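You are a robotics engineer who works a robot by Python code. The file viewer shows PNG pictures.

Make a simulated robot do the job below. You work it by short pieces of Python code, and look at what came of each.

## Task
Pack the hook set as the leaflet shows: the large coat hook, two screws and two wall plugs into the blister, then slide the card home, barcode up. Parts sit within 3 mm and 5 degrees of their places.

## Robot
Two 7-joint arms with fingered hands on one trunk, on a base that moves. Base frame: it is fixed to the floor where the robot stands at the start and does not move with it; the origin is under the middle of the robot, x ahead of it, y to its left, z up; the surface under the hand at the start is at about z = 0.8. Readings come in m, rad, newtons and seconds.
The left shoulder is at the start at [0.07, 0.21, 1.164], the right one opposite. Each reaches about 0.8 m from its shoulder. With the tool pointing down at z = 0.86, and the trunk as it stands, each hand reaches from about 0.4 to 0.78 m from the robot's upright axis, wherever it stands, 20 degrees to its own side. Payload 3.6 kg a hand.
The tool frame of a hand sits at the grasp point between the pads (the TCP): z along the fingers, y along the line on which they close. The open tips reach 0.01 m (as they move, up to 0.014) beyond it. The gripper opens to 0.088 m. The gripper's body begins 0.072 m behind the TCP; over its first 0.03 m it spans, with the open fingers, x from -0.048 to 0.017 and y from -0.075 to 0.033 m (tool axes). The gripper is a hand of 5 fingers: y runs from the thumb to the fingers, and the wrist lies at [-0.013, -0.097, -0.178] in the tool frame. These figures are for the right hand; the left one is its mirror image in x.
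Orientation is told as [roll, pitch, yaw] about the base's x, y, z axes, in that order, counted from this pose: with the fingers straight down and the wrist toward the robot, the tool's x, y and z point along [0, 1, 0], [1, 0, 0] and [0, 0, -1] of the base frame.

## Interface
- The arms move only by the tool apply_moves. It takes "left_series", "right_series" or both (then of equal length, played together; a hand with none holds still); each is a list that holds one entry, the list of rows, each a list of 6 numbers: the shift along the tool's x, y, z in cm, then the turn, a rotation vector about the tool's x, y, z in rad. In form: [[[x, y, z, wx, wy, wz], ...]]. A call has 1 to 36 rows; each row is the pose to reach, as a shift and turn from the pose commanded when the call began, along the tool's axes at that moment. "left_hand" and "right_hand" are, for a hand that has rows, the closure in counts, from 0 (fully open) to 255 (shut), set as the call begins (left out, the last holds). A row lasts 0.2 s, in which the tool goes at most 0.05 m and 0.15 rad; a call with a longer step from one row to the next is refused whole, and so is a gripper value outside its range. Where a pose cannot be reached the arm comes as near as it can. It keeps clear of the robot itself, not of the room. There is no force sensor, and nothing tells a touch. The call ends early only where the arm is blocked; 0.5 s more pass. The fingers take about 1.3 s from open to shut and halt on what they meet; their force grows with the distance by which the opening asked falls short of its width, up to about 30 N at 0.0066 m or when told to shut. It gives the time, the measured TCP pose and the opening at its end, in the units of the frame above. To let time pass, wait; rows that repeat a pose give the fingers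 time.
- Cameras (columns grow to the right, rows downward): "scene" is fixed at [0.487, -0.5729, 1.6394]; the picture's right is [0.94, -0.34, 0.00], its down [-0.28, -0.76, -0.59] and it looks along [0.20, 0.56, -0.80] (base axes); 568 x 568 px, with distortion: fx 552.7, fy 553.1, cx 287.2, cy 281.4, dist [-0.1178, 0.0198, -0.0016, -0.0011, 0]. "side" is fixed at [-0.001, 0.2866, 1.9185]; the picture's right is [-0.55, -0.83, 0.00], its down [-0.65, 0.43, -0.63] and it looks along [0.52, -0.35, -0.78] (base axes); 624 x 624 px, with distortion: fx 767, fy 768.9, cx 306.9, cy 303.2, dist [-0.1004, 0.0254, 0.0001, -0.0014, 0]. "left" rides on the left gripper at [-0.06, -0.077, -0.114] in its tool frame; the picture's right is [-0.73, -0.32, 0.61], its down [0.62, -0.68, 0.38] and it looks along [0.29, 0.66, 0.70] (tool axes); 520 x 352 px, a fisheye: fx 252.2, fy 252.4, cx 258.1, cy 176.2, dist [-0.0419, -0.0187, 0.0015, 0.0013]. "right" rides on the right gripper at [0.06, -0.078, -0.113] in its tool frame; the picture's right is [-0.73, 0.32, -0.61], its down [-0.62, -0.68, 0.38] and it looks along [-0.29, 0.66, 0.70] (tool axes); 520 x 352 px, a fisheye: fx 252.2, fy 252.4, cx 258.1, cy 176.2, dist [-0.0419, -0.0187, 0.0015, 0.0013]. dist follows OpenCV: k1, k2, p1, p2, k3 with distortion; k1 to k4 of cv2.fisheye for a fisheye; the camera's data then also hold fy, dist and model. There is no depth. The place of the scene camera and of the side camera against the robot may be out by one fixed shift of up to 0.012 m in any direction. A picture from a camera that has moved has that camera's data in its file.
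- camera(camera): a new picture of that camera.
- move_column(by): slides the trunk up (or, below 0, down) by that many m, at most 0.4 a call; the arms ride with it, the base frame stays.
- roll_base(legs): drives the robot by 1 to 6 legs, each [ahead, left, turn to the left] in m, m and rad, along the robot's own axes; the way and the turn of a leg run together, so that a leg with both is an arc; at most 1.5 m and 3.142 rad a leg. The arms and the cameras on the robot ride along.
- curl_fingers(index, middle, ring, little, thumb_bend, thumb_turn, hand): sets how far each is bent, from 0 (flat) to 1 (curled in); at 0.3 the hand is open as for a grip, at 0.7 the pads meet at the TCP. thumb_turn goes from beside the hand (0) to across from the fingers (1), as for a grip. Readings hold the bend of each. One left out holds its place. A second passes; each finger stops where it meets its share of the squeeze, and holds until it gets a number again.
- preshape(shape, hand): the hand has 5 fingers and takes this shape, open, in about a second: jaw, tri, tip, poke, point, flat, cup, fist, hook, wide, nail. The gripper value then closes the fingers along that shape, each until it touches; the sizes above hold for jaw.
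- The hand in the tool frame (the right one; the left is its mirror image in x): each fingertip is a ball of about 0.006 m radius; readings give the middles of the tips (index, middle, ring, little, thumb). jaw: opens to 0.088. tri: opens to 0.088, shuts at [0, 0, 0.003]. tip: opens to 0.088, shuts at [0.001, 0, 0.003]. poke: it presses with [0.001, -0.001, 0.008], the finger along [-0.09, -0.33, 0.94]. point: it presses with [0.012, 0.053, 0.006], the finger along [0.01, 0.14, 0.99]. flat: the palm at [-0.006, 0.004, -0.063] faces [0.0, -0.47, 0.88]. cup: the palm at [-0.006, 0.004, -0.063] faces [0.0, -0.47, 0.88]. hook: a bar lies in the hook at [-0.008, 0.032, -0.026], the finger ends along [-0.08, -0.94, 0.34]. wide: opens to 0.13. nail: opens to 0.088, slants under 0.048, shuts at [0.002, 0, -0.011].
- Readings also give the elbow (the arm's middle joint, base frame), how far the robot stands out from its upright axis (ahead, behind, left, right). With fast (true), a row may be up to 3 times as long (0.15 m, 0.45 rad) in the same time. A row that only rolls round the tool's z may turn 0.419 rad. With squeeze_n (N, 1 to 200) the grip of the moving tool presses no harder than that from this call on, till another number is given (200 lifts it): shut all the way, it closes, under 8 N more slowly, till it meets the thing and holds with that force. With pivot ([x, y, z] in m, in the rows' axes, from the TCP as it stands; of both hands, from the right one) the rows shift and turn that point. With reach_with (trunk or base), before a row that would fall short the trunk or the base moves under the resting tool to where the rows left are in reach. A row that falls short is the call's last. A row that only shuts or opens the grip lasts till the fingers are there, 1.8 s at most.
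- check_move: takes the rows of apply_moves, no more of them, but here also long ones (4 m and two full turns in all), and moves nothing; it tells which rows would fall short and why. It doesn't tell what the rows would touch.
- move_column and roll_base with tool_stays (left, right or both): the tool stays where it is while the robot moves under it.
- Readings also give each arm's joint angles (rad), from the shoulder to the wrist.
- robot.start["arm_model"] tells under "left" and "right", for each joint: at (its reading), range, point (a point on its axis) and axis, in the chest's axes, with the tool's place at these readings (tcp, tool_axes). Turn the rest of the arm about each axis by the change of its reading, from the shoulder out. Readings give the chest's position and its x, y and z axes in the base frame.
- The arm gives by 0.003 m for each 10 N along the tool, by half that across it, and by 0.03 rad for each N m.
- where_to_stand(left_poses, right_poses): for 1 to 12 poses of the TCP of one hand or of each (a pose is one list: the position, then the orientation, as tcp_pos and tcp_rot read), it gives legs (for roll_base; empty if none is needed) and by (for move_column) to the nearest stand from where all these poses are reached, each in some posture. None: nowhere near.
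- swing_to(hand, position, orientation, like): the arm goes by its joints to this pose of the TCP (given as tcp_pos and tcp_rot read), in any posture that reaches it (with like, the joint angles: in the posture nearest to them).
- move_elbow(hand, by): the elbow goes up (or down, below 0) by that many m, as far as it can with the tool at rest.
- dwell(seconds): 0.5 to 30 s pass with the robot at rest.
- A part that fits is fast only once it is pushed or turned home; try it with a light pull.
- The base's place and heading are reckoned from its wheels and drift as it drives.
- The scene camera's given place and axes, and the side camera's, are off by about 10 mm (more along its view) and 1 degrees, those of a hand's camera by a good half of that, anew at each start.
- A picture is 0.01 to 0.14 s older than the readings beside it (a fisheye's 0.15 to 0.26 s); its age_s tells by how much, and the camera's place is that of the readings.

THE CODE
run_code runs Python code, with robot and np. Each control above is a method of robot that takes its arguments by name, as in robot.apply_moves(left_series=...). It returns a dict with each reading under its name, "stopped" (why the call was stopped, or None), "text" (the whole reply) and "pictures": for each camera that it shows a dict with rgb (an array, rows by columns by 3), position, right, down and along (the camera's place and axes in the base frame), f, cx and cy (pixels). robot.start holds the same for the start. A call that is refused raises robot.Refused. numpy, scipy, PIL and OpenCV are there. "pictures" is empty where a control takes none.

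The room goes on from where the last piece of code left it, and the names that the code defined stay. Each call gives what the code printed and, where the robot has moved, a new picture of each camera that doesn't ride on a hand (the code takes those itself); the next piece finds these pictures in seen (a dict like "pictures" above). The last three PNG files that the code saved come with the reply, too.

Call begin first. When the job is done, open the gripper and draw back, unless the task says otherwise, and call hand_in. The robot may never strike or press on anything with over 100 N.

Request:
begin()

```text
The code runs in /workdir/runs/start0.
clock: 0.0
left_tcp_pos: [0.5259, 0.2016, 1.1414]
left_tcp_rot: [0.0, 0.0, 0.001]
left_finger_gap: 0.0879
left_shape: jaw
left_bend: [0.3, 0.3, 0.3, 0.3, 0.3, 0.97]
left_fingertips: [[-0.0049, 0.0485, 0.0017], [0.0087, 0.0498, 0.0022], [0.0224, 0.0495, 0.0003], [0.036, 0.0473, -0.0158], [-0.0002, -0.0498, 0.0001]]
left_joint angles: [-0.532, 2.384, 0.754, 1.93, 1.676, -0.977, 1.025]
left_elbow: [0.2057, 0.4055, 1.3595]
right_tcp_pos: [0.4707, -0.2475, 1.0867]
right_tcp_rot: [0.002, 0.001, -0.002]
right_finger_gap: 0.0877
right_shape: jaw
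right_bend: [0.3, 0.3, 0.3, 0.3, 0.3, 0.97]
right_fingertips: [[0.0045, 0.0487, 0.0016], [-0.0089, 0.0502, 0.0021], [-0.0233, 0.0498, 0.0002], [-0.0365, 0.0476, -0.0155], [-0.0003, -0.0501, 0.0014]]
right_joint angles: [-0.29, 2.278, 0.391, 2.208, 1.527, -0.808, 1.119]
right_elbow: [0.1527, -0.4358, 1.3537]
trunk travel left (down, up): [-0.7, 0.24]
robot x, y, heading: [-0.0011, 0.0013, -0.003]
stands out: [0.59, 0.267, 0.484, 0.515]
chest position: [0.003, 0.0007, 1.1628]
chest axes: [[1.0, 0.0, -0.0023], [0.0, 1.0, 0.0002], [0.0023, -0.0002, 1.0]]
at 0 s; pictures: scene, side
```

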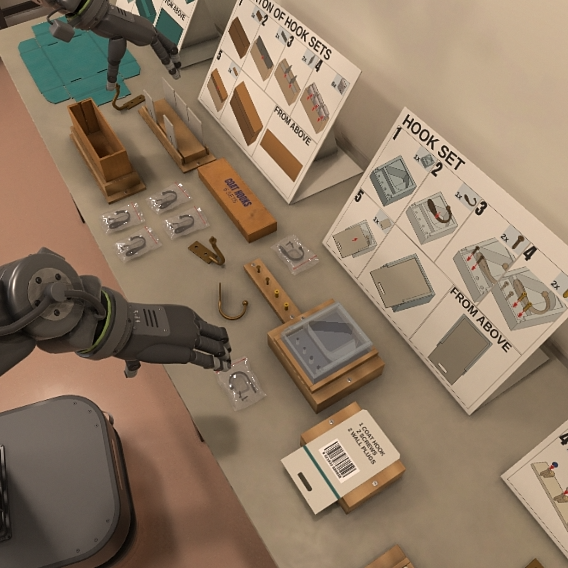

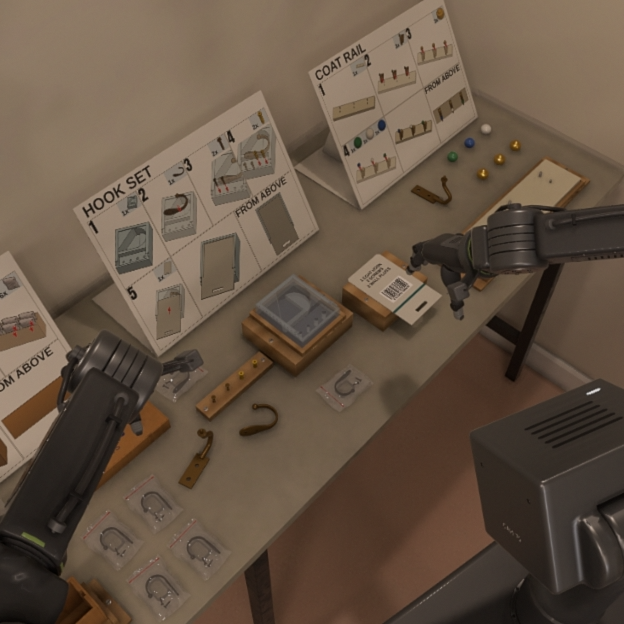

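```python
from PIL import Image
import cv2, json
print(robot.start.keys())
for k,v in robot.start['pictures'].items():
    print(k,{a:b for a,b in v.items() if a!='rgb'})
print(robot.start['arm_model'])
def save(im,name,box=None,s=1):
    if isinstance(im,dict): im=im['rgb']
    im=np.asarray(im).astype(np.uint8)
    if box: im=im[box[1]:box[3],box[0]:box[2]]
    if s!=1: im=cv2.resize(im,None,fx=s,fy=s,interpolation=cv2.INTER_CUBIC)
    Image.fromarray(im).save(name)
P=robot.start['pictures']
save(P['scene'],'a.png',(310,90,568,430),4)
save(P['scene'],'b.png',(170,210,430,530),4)
save(P['side'],'c.png',(60,80,460,500),3)
```

```text
dict_keys(['stopped', 'text', 'clock', 'left_tcp_pos', 'left_tcp_rot', 'left_finger_gap', 'left_shape', 'left_bend', 'left_fingertips', 'left_joint angles', 'left_elbow', 'right_tcp_pos', 'right_tcp_rot', 'right_finger_gap', 'right_shape', 'right_bend', 'right_fingertips', 'right_joint angles', 'right_elbow', 'trunk travel left (down, up)', 'robot x, y, heading', 'stands out', 'chest position', 'chest axes', 'pictures', 'arm_model'])
scene {'position': array([ 0.487 , -0.5729,  1.6394]), 'right': array([ 0.9387, -0.3447,  0.    ]), 'down': array([-0.2772, -0.755 , -0.5942]), 'along': array([ 0.2048,  0.5578, -0.8043]), 'f': 552.7, 'cx': 287.2, 'cy': 281.4, 'fy': 553.1, 'dist': array([-0.1178,  0.0198, -0.0016, -0.0011,  0.    ]), 'model': 'radial', 'age_s': 0.104}
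right {'position': array([ 0.392 , -0.1867,  1.2005]), 'right': array([ 0.3237, -0.7261,  0.6066]), 'down': array([-0.6813, -0.6237, -0.3831]), 'along': array([ 0.6566, -0.2893, -0.6966]), 'f': 252.2, 'cx': 258.1, 'cy': 176.2, 'fy': 252.4, 'dist': array([-0.0419, -0.0187,  0.0015,  0.0013]), 'model': 'fisheye', 'age_s': 0.18}
left {'position': array([0.4482, 0.1415, 1.2558]), 'right': array([-0.3221, -0.7259, -0.6077]), 'down': array([-0.682 ,  0.6231, -0.3828]), 'along': array([ 0.6565,  0.2912, -0.6958]), 'f': 252.2, 'cx': 258.1, 'cy': 176.2, 'fy': 252.4, 'dist': array([-0.0419, -0.0187,  0.0015,  0.0013]), 'model': 'fisheye', 'age_s': 0.219}
side {'position': array([-1.0000e-03,  2.8660e-01,  1.9185e+00]), 'right': array([-0.5536, -0.8328,  0.    ]), 'down': array([-0.6494,  0.4317, -0.6261]), 'along': array([ 0.5214, -0.3466, -0.7797]), 'f': 767.0, 'cx': 306.9, 'cy': 303.2, 'fy': 768.9, 'dist': array([-1.004e-01,  2.540e-02,  1.000e-04, -1.400e-03,  0.000e+00]), 'model': 'radial', 'age_s': 0.09}
{'left': {'at': [-0.53163, 2.38482, 0.75381, 1.92981, 1.67464, -0.97651, 1.02416], 'range': [[-1.15192, 2.96706], [-0.40143, 2.56563], [-2.56563, 2.56563], [0.03491, 2.51327], [-2.86234, 2.86234], [-1.41372, 1.41372], [-3.00197, 3.00197]], 'point': [[0.0674, 0.1426, 0.0003], [0.0674, 0.2105, 0.0003], [0.1012, 0.2737, 0.058], [0.2052, 0.4067, 0.1938], [0.2877, 0.3544, 0.194], [0.4228, 0.2144, 0.1573], [0.4561, 0.2144, 0.1135]], 'axis': [[0.0, -1.0, 0.0002], [0.8631, -0.0001, -0.5051], [-0.3672, -0.6867, -0.6274], [0.3379, 0.5299, -0.7778], [-0.6824, 0.7071, 0.1853], [-0.6798, -0.5205, -0.5167], [-0.6048, -0.0006, 0.7963]], 'slides': [False, False, False, False, False, False, False], 'tcp': [0.5204, 0.2019, -0.0201], 'tool_axes': [[-0.001, 1.0, 0.0], [1.0, 0.001, 0.0038], [0.0038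, 0.0, -1.0]]}, 'right': {'at': [-0.28972, 2.27835, 0.39095, 2.20784, 1.52786, -0.80844, 1.11823], 'range': [[-1.15192, 2.96706], [-0.40143, 2.56563], [-2.56563, 2.56563], [0.03491, 2.51327], [-2.86234, 2.86234], [-1.41372, 1.41372], [-3.00197, 3.00197]], 'point': [[0.0674, -0.1422, 0.0003], [0.0674, -0.2101, 0.0003], [0.0843, -0.28, 0.0577], [0.1521, -0.436, 0.192], [0.2356, -0.3888, 0.1735], [0.368, -0.2598, 0.1025], [0.4013, -0.2598, 0.0587]], 'axis': [[0.0, -1.0, 0.0002], [-0.9589, 0.0, 0.2836], [0.1843, -0.7598, 0.6235], [-0.1661, 0.6011, 0.7817], [0.669, 0.6511, -0.3585], [0.7166, -0.4372, 0.5434], [0.6046, 0.0009, -0.7965]], 'slides': [False, False, False, False, False, False, False], 'tcp': [0.4655, -0.2471, -0.075], 'tool_axes': [[-0.0007, 1.0, 0.0006], [1.0, 0.0007, 0.0035], [0.0035, 0.0006, -1.0]]}}
at 0 s; pictures: a.png, b.png, c.png
```

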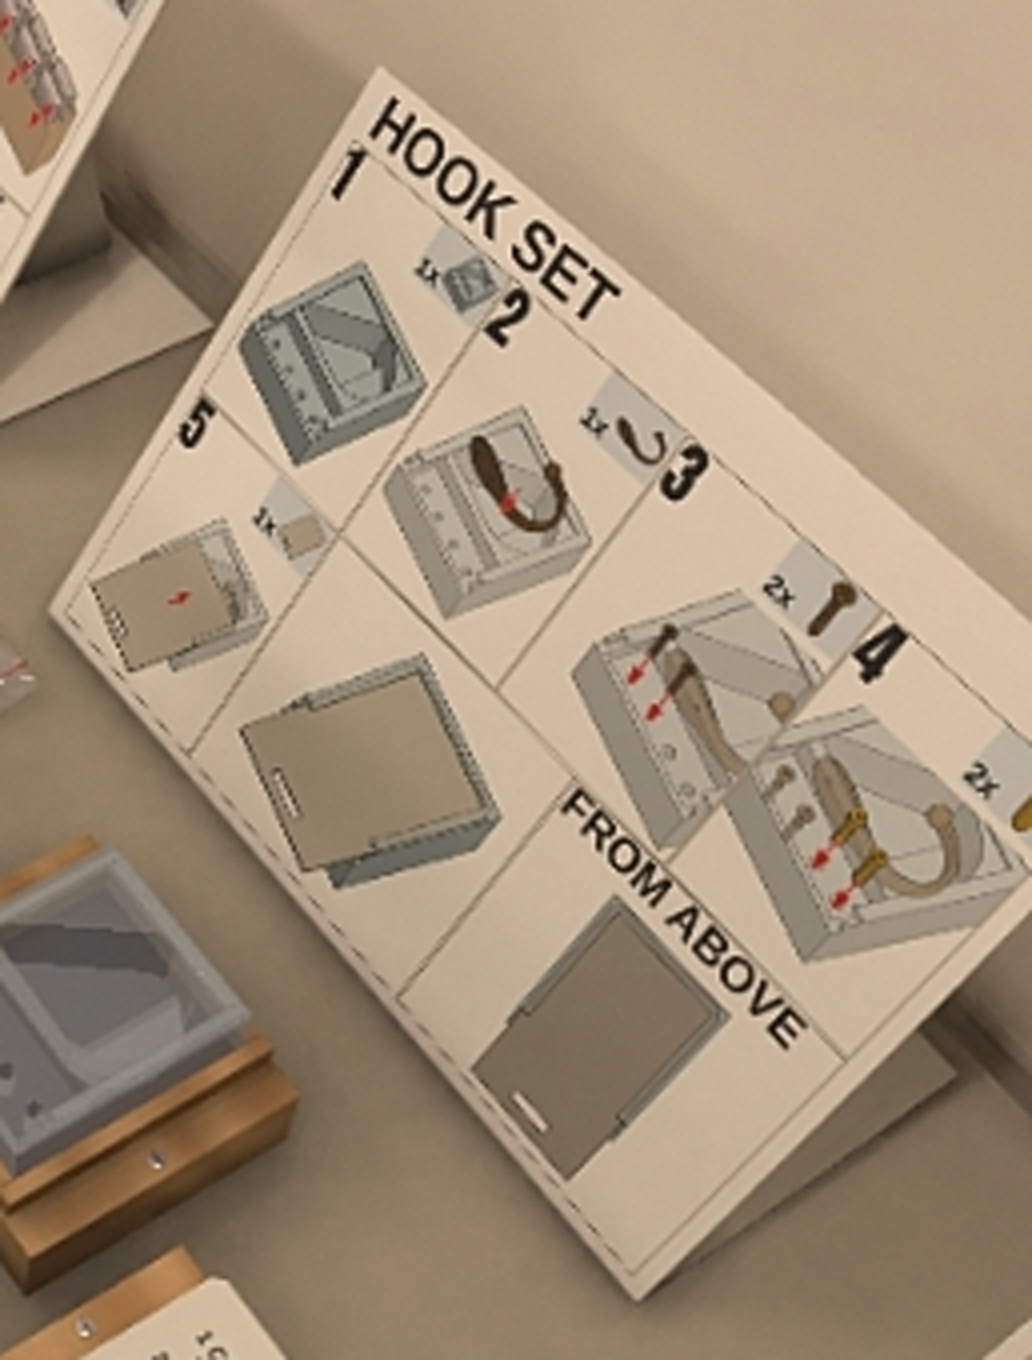

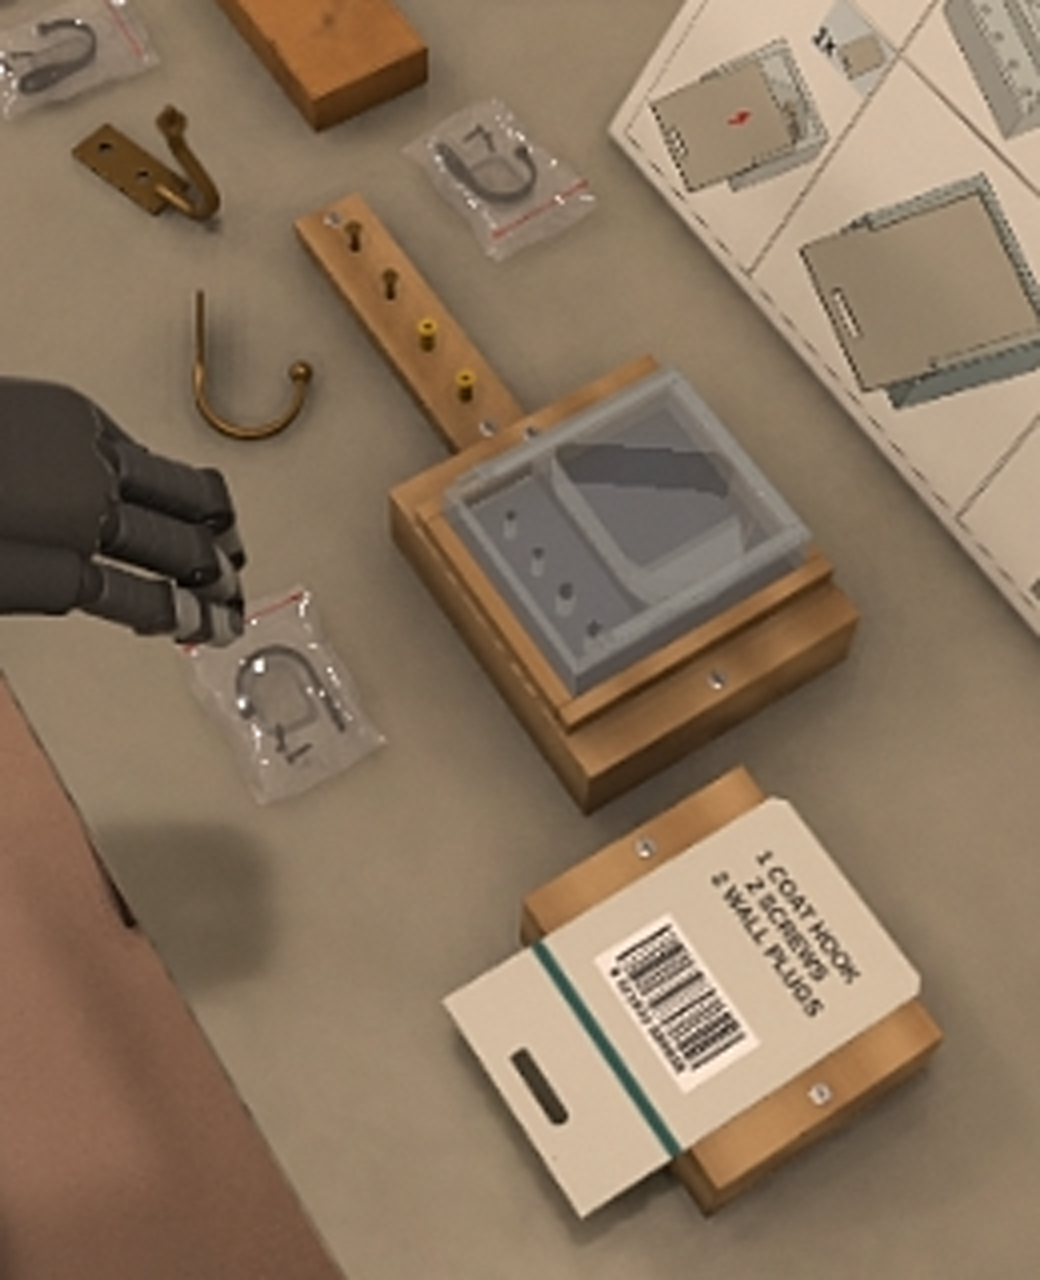

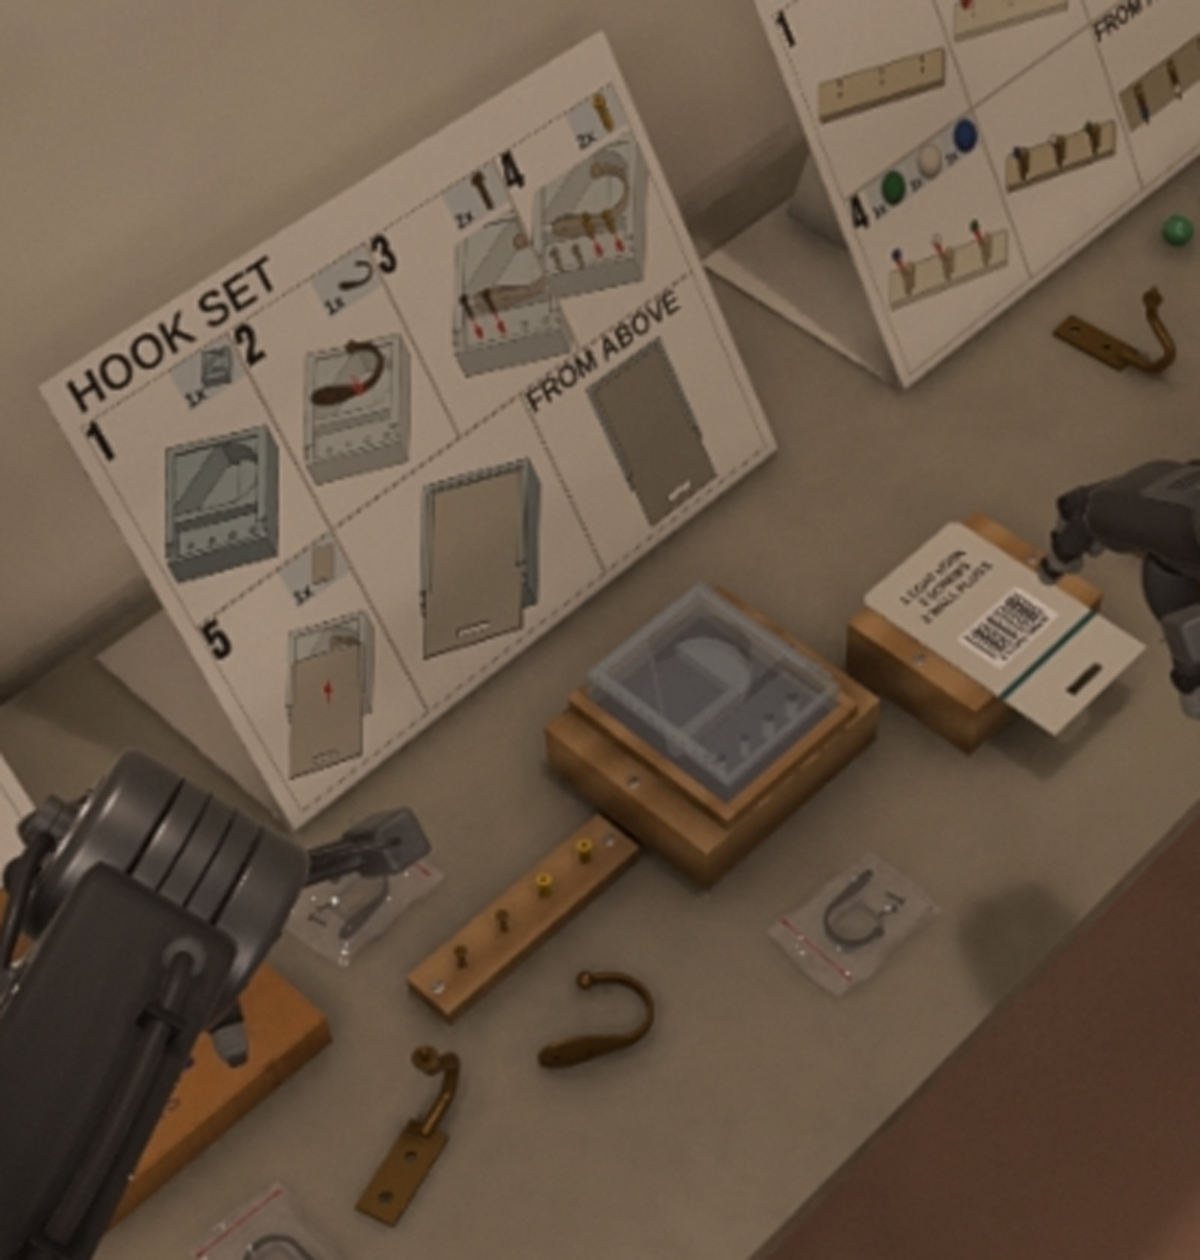

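```python
from scipy.spatial.transform import Rotation as Rot
R0=np.array([[0,1,0],[1,0,0],[0,0,-1.]]).T
def rpy2R(r): return Rot.from_euler('xyz',r).as_matrix()@R0
def R2rpy(R): return Rot.from_matrix(R@R0.T).as_euler('xyz')
def Kof(c): return np.array([[c['f'],0,c['cx']],[0,c['fy'],c['cy']],[0,0,1.]])
def Rc(c):
    M=np.array([c['right'],c['down'],c['along']]).T
    u,s,vt=np.linalg.svd(M); return u@vt
def ray(c,uv):
    uv=np.array(uv,float).reshape(-1,1,2)
    if c['model']=='fisheye': n=cv2.fisheye.undistortPoints(uv,Kof(c),np.array(c['dist'],float))
    else: n=cv2.undistortPointsIter(uv,Kof(c),np.array(c['dist'],float),None,None,(3,50,1e-9))
    n=n.reshape(-1,2); d=np.c_[n,np.ones(len(n))]@Rc(c).T
    return d/np.linalg.norm(d,axis=1,keepdims=True)
def proj(c,X):
    X=(np.array(X,float).reshape(-1,3)-c['position'])@Rc(c)
    if c['model']=='fisheye':
        r=np.hypot(X[:,0],X[:,1])+1e-12; th=np.arctan2(r,X[:,2]); k=c['dist']
        td=th*(1+k[0]*th**2+k[1]*th**4+k[2]*th**6+k[3]*th**8)
        return np.c_[c['f']*td*X[:,0]/r+c['cx'],c['fy']*td*X[:,1]/r+c['cy']]
    return cv2.projectPoints(X.reshape(-1,1,3),np.zeros(3),np.zeros(3),Kof(c),np.array(c['dist'],float))[0].reshape(-1,2)
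def onz(c,uv,z):
    d=ray(c,uv); t=(z-c['position'][2])/d[:,2]; return c['position']+d*t[:,None]
def tri(obs):
    A=np.zeros((3,3));b=np.zeros(3)
    for c,uv in obs:
        d=ray(c,uv)[0];M=np.eye(3)-np.outer(d,d);A+=M;b+=M@c['position']
    X=np.linalg.solve(A,b)
    return X,[np.round(proj(c,X)[0]-uv,1) for c,uv in obs]
np.set_printoptions(precision=4,suppress=True,linewidth=160)
sc=lambda x,y:(170+(x+.5)/4-.5,210+(y+.5)/4-.5)
sd=lambda x,y:(60+(x+.5)/3-.5,80+(y+.5)/3-.5)
for n,a,b in [('screw1',(353,230),(461,950)),('screw2',(390,277),(502,915)),('plug1',(427,327),(544,880)),('plug2',(465,379),(584,846)),('ball',(301,373),(586,979)),('bl_farL',(671,368),(587,676)),('bl_farR',(812,535),(700,582)),('card nl',(443,1001),(1057,736)),('card nr',(583,1218),(1146,648)),('stand bottom',(588,812),(878,738))]:
    print(n,*tri([(P['scene'],sc(*a)),(P['side'],sd(*b))]))
save(P['left'],'a.png',None,2);save(P['right'],'b.png',None,2)
```

```text
screw1 [0.653  0.0411 0.8246] [array([-0.6,  0.6]), array([-0.7, -0.6])]
screw2 [0.6607 0.0102 0.8236] [array([-0.5,  0.6]), array([-0.6, -0.5])]
plug1 [ 0.6678 -0.0218  0.8232] [array([-0.4,  0.4]), array([-0.4, -0.4])]
plug2 [ 0.675  -0.0534  0.8222] [array([-0.1,  0.1]), array([-0.1, -0.1])]
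ball [ 0.6094 -0.013   0.8036] [array([-0.4,  0.4]), array([-0.5, -0.4])]
bl_farL [ 0.7504 -0.1044  0.864 ] [array([ 0.2, -0.2]), array([0.2, 0.2])]
bl_farR [ 0.7729 -0.1991  0.8645] [array([ 0.7, -0.8]), array([0.7, 0.7])]
card nl [ 0.5717 -0.3199  0.8424] [array([ 1.5, -1.7]), array([1.6, 1. ])]
card nr [ 0.5932 -0.4088  0.8404] [array([ 2.5, -3. ]), array([2.6, 1.5])]
stand bottom [ 0.657  -0.2526  0.7969] [array([ 0.8, -0.9]), array([0.9, 0.6])]
at 0 s; pictures: a.png, b.png
```

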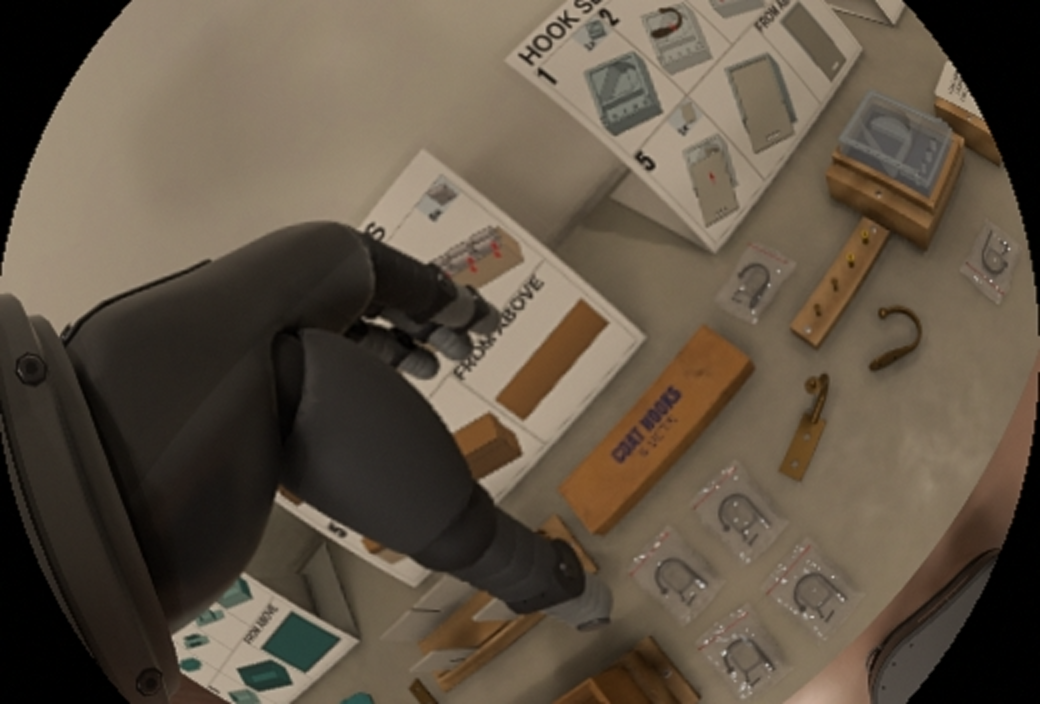

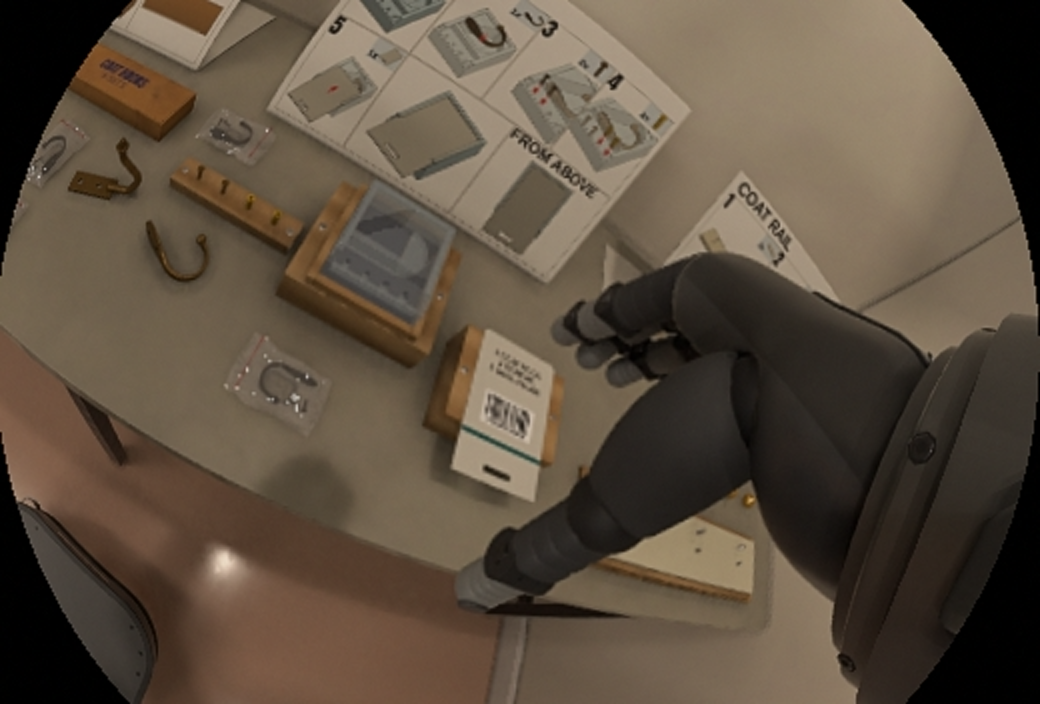

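```python
def ortho(c,z,x0,x1,y0,y1,res,grid=None):
    xs=np.arange(x1,x0,-res); ys=np.arange(y1,y0,-res)
    X,Y=np.meshgrid(xs,ys,indexing='ij')
    uv=proj(c,np.c_[X.ravel(),Y.ravel(),np.full(X.size,z)]).reshape(*X.shape,2).astype(np.float32)
    im=cv2.remap(np.asarray(c['rgb']).astype(np.uint8),uv[...,0],uv[...,1],cv2.INTER_CUBIC)
    if grid:
        for x in np.arange(np.ceil(x0/grid)*grid,x1,grid):
            r=int(round((x1-x)/res)); cv2.line(im,(0,r),(12,r),(0,255,255),1); cv2.putText(im,'%.3f'%x,(14,r+4),0,0.4,(0,255,255),1)
            for y in np.arange(np.ceil(y0/grid)*grid,y1,grid):
                cv2.circle(im,(int(round((y1-y)/res)),r),1,(0,255,255),-1)
        for y in np.arange(np.ceil(y0/grid)*grid,y1,grid):
            q=int(round((y1-y)/res)); cv2.line(im,(q,0),(q,12),(0,255,255),1); cv2.putText(im,'%.3f'%y,(q-20,24),0,0.4,(0,255,255),1)
    return im
save(ortho(P['scene'],0.80,0.1,1.1,-0.7,0.5,0.001,0.1),'a.png')
save(ortho(P['side'],0.80,0.1,1.1,-0.7,0.5,0.001,0.1),'b.png')
print(onz(P['scene'],[(130,470),(100,400),(128,520)],0.25))
print(onz(P['side'],[(272,623),(255,560),(515,380)],0.0))
print([m for m in dir(robot) if not m.startswith('_')])
```

```text
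[[ 0.2598 -0.0319  0.25  ]
 [ 0.2196  0.1877  0.25  ]
 [ 0.2294 -0.1531  0.25  ]]
[[ 0.4987  0.0559  0.    ]
 [ 0.6568  0.008  -0.    ]
 [ 0.6917 -0.9226  0.    ]]
['Refused', 'start']
at 0 s; pictures: a.png, b.png
```

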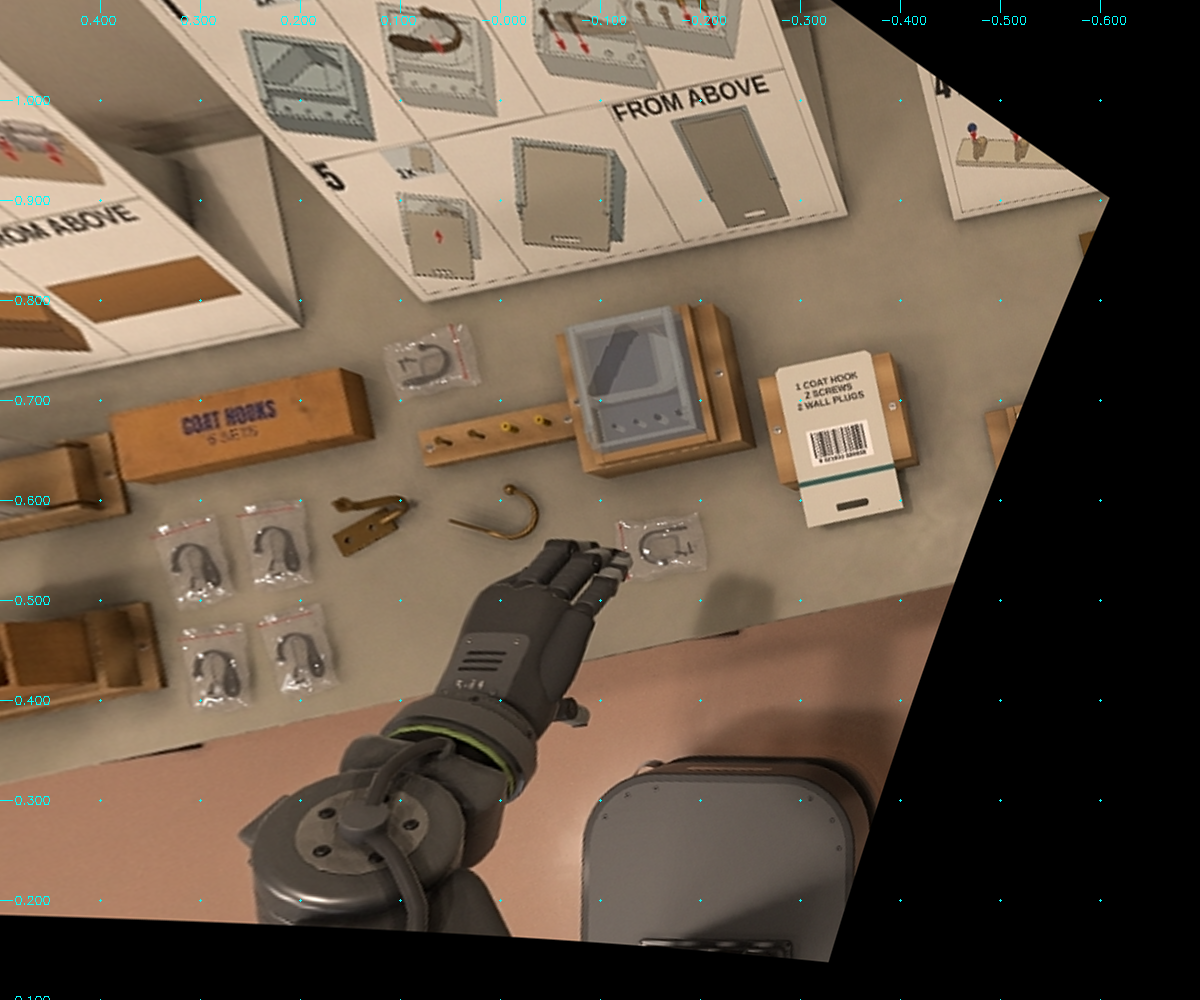

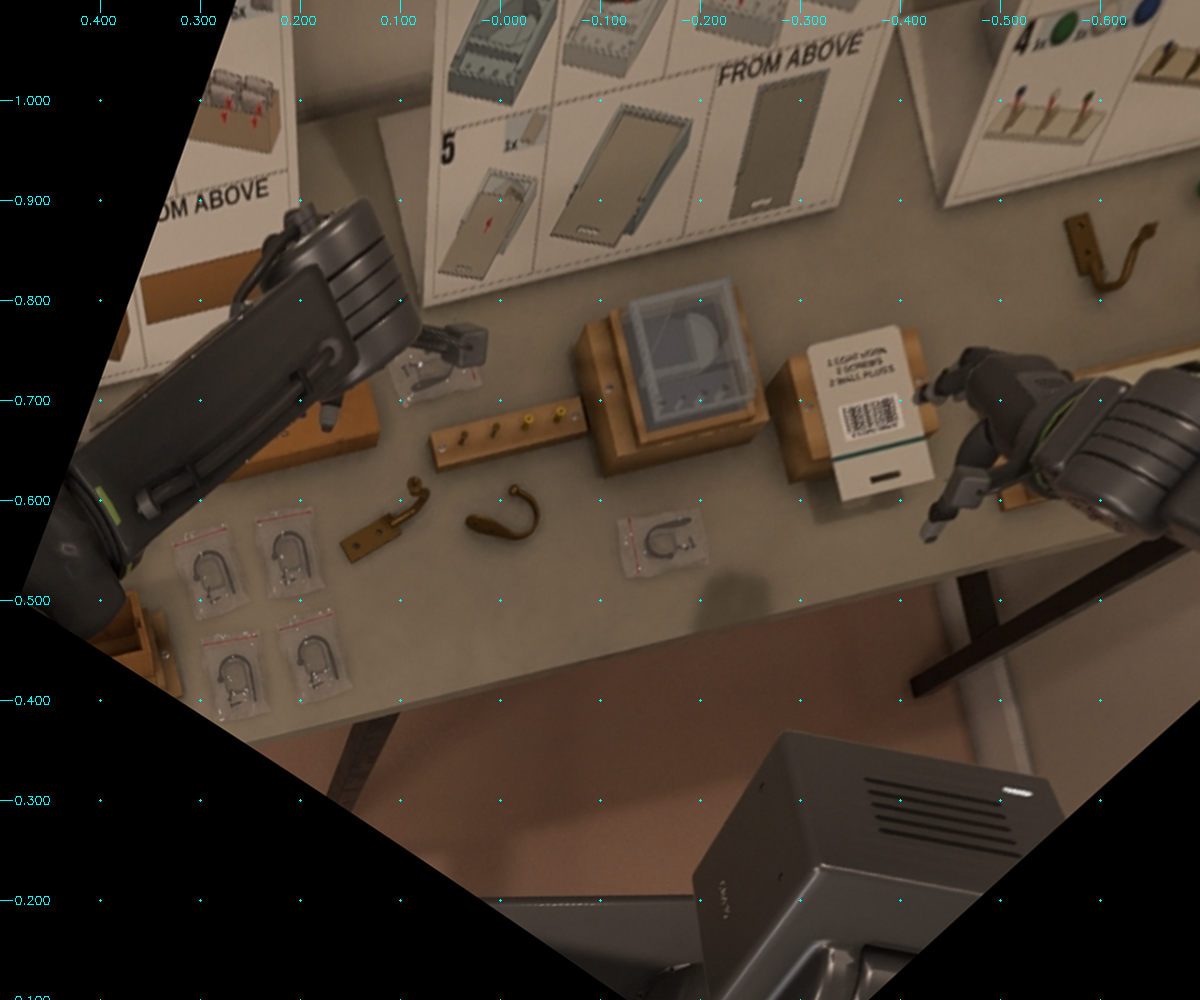

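```python
r=robot.roll_base(legs=[[0.0,0.0,0.21],[0.08,-0.07,0.0]])
print(r['text'])
S=r
```

```text
clock: 2.8
left_tcp_pos: [0.564, 0.2561, 1.1407]
left_tcp_rot: [-0.001, 0.0, 0.21]
left_finger_gap: 0.0879
left_shape: jaw
left_bend: [0.3, 0.3, 0.3, 0.3, 0.3, 0.97]
left_fingertips: [[-0.0049, 0.0485, 0.0017], [0.0087, 0.0498, 0.0022], [0.0224, 0.0495, 0.0003], [0.036, 0.0473, -0.0158], [-0.0002, -0.0498, 0.0001]]
left_joint angles: [-0.532, 2.386, 0.754, 1.927, 1.677, -0.977, 1.023]
left_elbow: [0.2116, 0.3911, 1.3559]
right_tcp_pos: [0.6037, -0.1951, 1.0868]
right_tcp_rot: [0.002, 0.003, 0.212]
right_finger_gap: 0.0877
right_shape: jaw
right_bend: [0.3, 0.3, 0.3, 0.3, 0.3, 0.97]
right_fingertips: [[0.0045, 0.0487, 0.0016], [-0.0089, 0.0502, 0.0021], [-0.0233, 0.0498, 0.0002], [-0.0365, 0.0476, -0.0155], [-0.0003, -0.0501, 0.0014]]
right_joint angles: [-0.291, 2.279, 0.391, 2.206, 1.529, -0.808, 1.117]
right_elbow: [0.3363, -0.4431, 1.355]
trunk travel left (down, up): [-0.7, 0.24]
robot x, y, heading: [0.0905, -0.049, 0.21]
stands out: [0.59, 0.267, 0.484, 0.514]
chest position: [0.0942, -0.0503, 1.1645]
chest axes: [[0.9781, 0.2082, -0.0023], [-0.2082, 0.9781, 0.0001], [0.0023, 0.0004, 1.0]]
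at 3 s; pictures: scene, side
```

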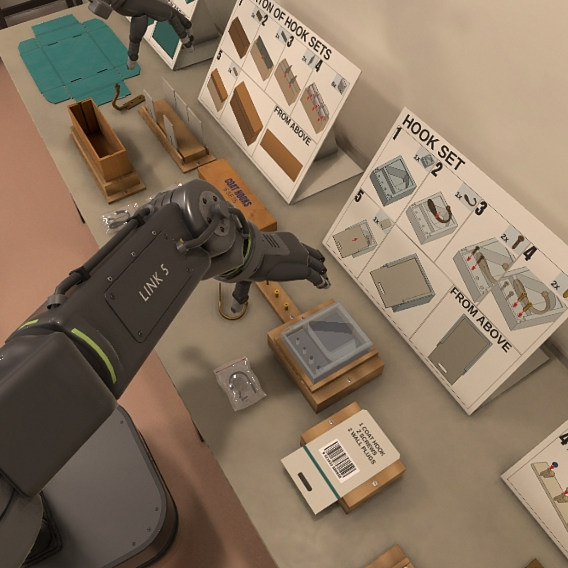

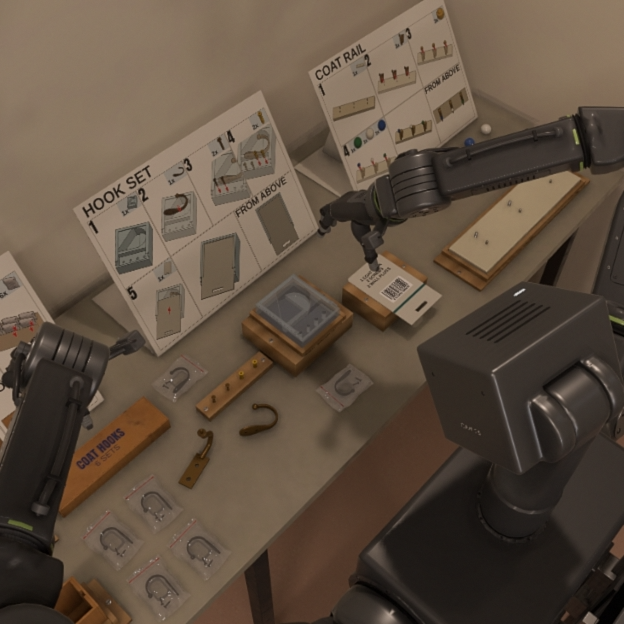

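```python
ST={}
def upd(r):
    for k,v in r.items():
        if k not in('pictures','text'): ST[k]=v
    return r
upd(S)
def pose(h): return np.array(ST[h+'_tcp_pos'],float),rpy2R(ST[h+'_tcp_rot'])
def rows_to(p0,Ra,wps,step=0.03,astep=0.12):
    rows=[];pc,Rcur=p0,Ra
    for p,R in wps:
        p=np.array(p,float); rv=Rot.from_matrix(Rcur.T@R).as_rotvec()
        n=max(1,int(np.ceil(max(np.linalg.norm(p-pc)/step,np.linalg.norm(rv)/astep))))
        for i in range(1,n+1):
            pi=pc+(p-pc)*i/n; Ri=Rcur@Rot.from_rotvec(rv*i/n).as_matrix()
            rows.append([*(Ra.T@(pi-p0)*100),*Rot.from_matrix(Ra.T@Ri).as_rotvec()])
        pc,Rcur=p,R
    return [[float(x) for x in r] for r in rows]
def go(h,p=None,R=None,step=0.03,astep=0.12,grip=None,hold=0,quiet=False,**kw):
    p0,Ra=pose(h)
    if p is None:p=p0
    if R is None:R=Ra
    rows=rows_to(p0,Ra,[(p,R)],step,astep); rows+=[rows[-1]]*hold
    if len(rows)>36:
        rv=Rot.from_matrix(Ra.T@R).as_rotvec()
        r=go(h,(p0+np.array(p))/2,Ra@Rot.from_rotvec(rv/2).as_matrix(),step,astep,grip,0,True,**kw)
        if r['stopped']: return r
        return go(h,p,R,step,astep,None,hold,quiet,**kw)
    a={h+'_series':[rows]}
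    if grip is not None:a[h+'_hand']=int(grip)
    r=upd(robot.apply_moves(**a,**kw))
    p1,R1=pose(h)
    if not quiet or r['stopped']: print(h,'at',p1,'err mm',np.round((p1-p)*1000,1),'rot',np.round(Rot.from_matrix(R1@R.T).as_rotvec(),3),'gap',ST[h+'_finger_gap'],'stop',r['stopped'])
    return r
def chk(h,p,R):
    p0,Ra=pose(h)
    return robot.check_move(**{h+'_series':[rows_to(p0,Ra,[(p,R)],0.1,0.4)]})['text']
IM=[]
def cam(n):
    r=robot.camera(camera=n); upd(r); c=dict(r['pictures'][n]); c['name']=n
    c['position']=np.array(c['position'])
    if n in('left','right'): c['tp'],c['tR']=pose(n); c['tips']=np.array(ST[n+'_fingertips'])
    c['id']=len(IM); IM.append(c); return c
YAW=0.22
def RR(roll=0,pitch=0,yaw=0): return Rot.from_euler('z',YAW+yaw).as_matrix()@Rot.from_euler('xyz',[roll,pitch,0]).as_matrix()@R0
r=go('right',[0.66,-0.22,0.95],RR())
print(r['text'], r['pictures'].keys())
c=cam('right'); print({a:b for a,b in c.items() if a!='rgb'})
save(c,'a.png',None,2.5)
```

```text
right at [ 0.6586 -0.2206  0.9501] err mm [-1.4 -0.6  0.1] rot [-0.002 -0.     0.001] gap 0.0875 stop None
clock: 5.0
left_tcp_pos: [0.564, 0.2558, 1.1409]
left_tcp_rot: [-0.001, 0.0, 0.21]
left_finger_gap: 0.0879
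left_shape: jaw
left_bend: [0.3, 0.3, 0.3, 0.3, 0.3, 0.97]
left_fingertips: [[-0.0049, 0.0485, 0.0017], [0.0087, 0.0498, 0.0022], [0.0224, 0.0495, 0.0003], [0.036, 0.0473, -0.0158], [-0.0002, -0.0498, 0.0001]]
left_joint angles: [-0.531, 2.384, 0.754, 1.93, 1.676, -0.977, 1.023]
left_elbow: [0.2074, 0.3894, 1.356]
right_tcp_pos: [0.6586, -0.2206, 0.9501]
right_tcp_rot: [-0.002, 0.0, 0.221]
right_finger_gap: 0.0875
right_shape: jaw
right_bend: [0.3, 0.3, 0.3, 0.3, 0.3, 0.97]
right_fingertips: [[0.0045, 0.0487, 0.0016], [-0.0089, 0.0502, 0.0021], [-0.0233, 0.0498, 0.0002], [-0.0365, 0.0476, -0.0155], [-0.0003, -0.0501, 0.0014]]
right_joint angles: [-0.738, 2.251, 0.368, 2.046, 1.03, -0.6, 1.36]
right_elbow: [0.4051, -0.4371, 1.2945]
right joints allow a turn about the tool's z of: [1.222, -0.349]
trunk travel left (down, up): [-0.7, 0.24]
robot x, y, heading: [0.0905, -0.049, 0.21]
stands out: [0.59, 0.267, 0.484, 0.521]
chest position: [0.0946, -0.0504, 1.1645]
chest axes: [[0.9781, 0.2081, -0.0026], [-0.2081, 0.9781, 0.0003], [0.0026, 0.0003, 1.0]] dict_keys([])
{'position': array([ 0.57  , -0.1778,  1.0633]), 'right': array([ 0.4732, -0.6368,  0.6088]), 'down': array([-0.5284, -0.7581, -0.3824]), 'along': array([ 0.7049, -0.1407, -0.6951]), 'f': 252.2, 'cx': 258.1, 'cy': 176.2, 'fy': 252.4, 'dist': array([-0.0419, -0.0187,  0.0015,  0.0013]), 'model': 'fisheye', 'age_s': 0.179, 'name': 'right', 'tp': array([ 0.6586, -0.2206,  0.9501]), 'tR': array([[-0.2192,  0.9757,  0.0004],
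       [ 0.9757,  0.2192, -0.002 ],
       [-0.002 ,  0.    , -1.    ]]), 'tips': array([[ 0.0045,  0.0487,  0.0016],
       [-0.0089,  0.0502,  0.0021],
       [-0.0233,  0.0498,  0.0002],
       [-0.0365,  0.0476, -0.0155],
       [-0.0003, -0.0501,  0.0014]]), 'id': 0}
at 5 s; pictures: scene, side, a.png
```

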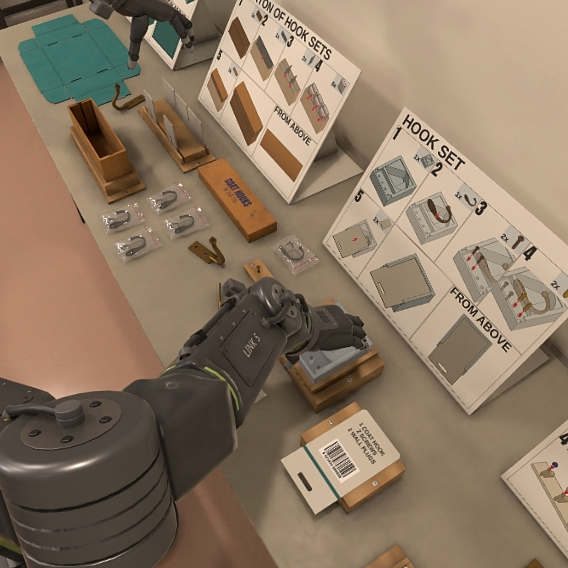

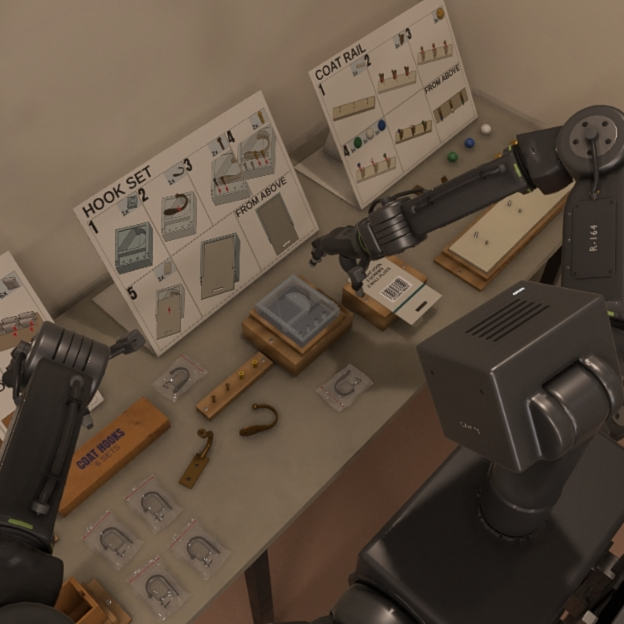

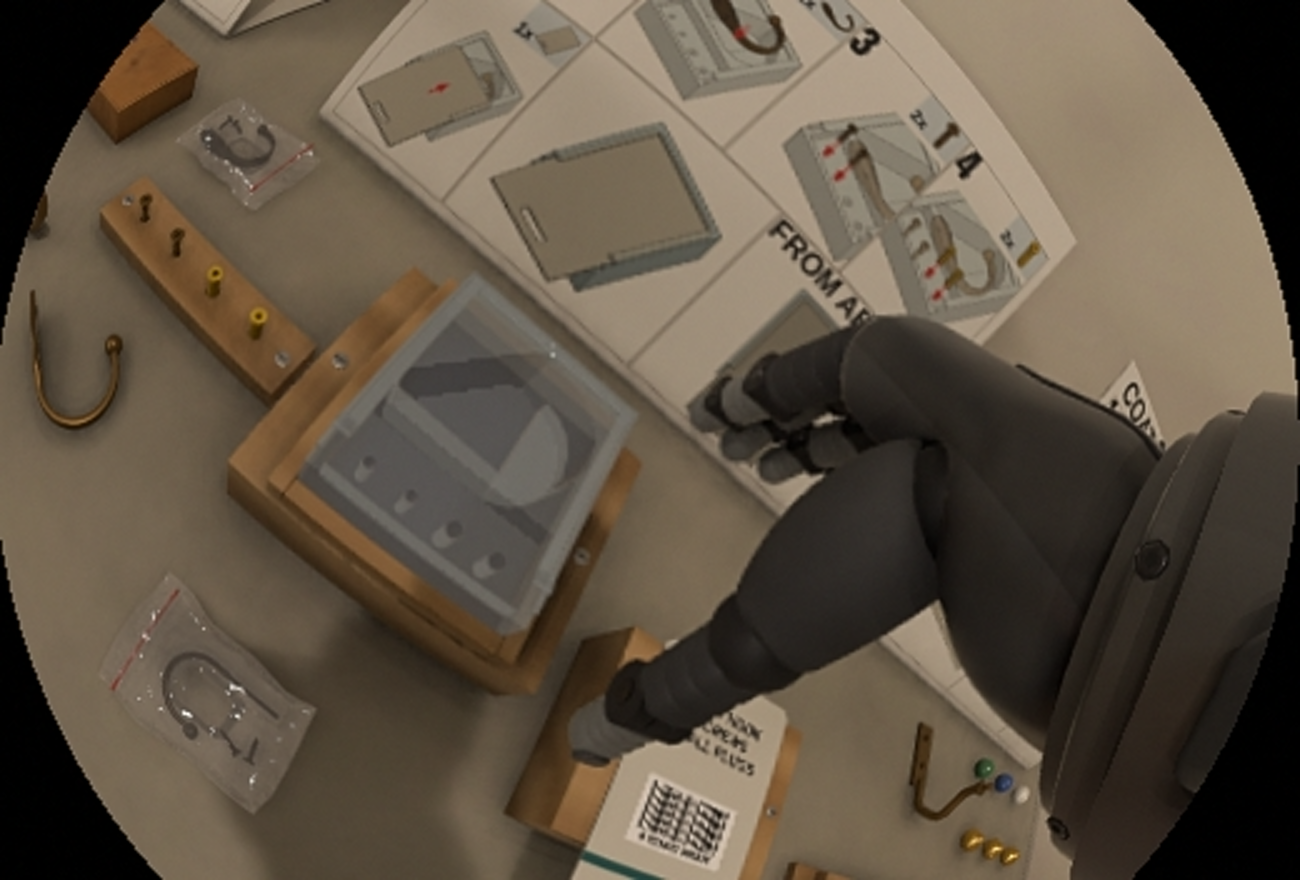

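```python
go('right',[0.73,-0.21,0.905],RR())
c1=cam('right'); save(c1,'a.png',None,2.5)
go('right',[0.66,-0.17,0.905],RR())
c2=cam('right'); save(c2,'b.png',None,2.5)
go('right',[0.66,-0.06,0.88],RR())
c3=cam('right'); save(c3,'c.png',None,2.5)
```

```text
right at [ 0.7314 -0.2073  0.9071] err mm [1.4 2.7 2.1] rot [-0.002  0.002  0.001] gap 0.0875 stop None
right at [ 0.6602 -0.1703  0.9045] err mm [ 0.2 -0.3 -0.5] rot [ 0.006 -0.004 -0.002] gap 0.0875 stop None
right at [ 0.6597 -0.0933  0.8871] err mm [ -0.3 -33.3   7.1] rot [ 0.003 -0.002 -0.001] gap 0.0875 stop None
at 9 s; pictures: scene, side, a.png, b.png, c.png
```

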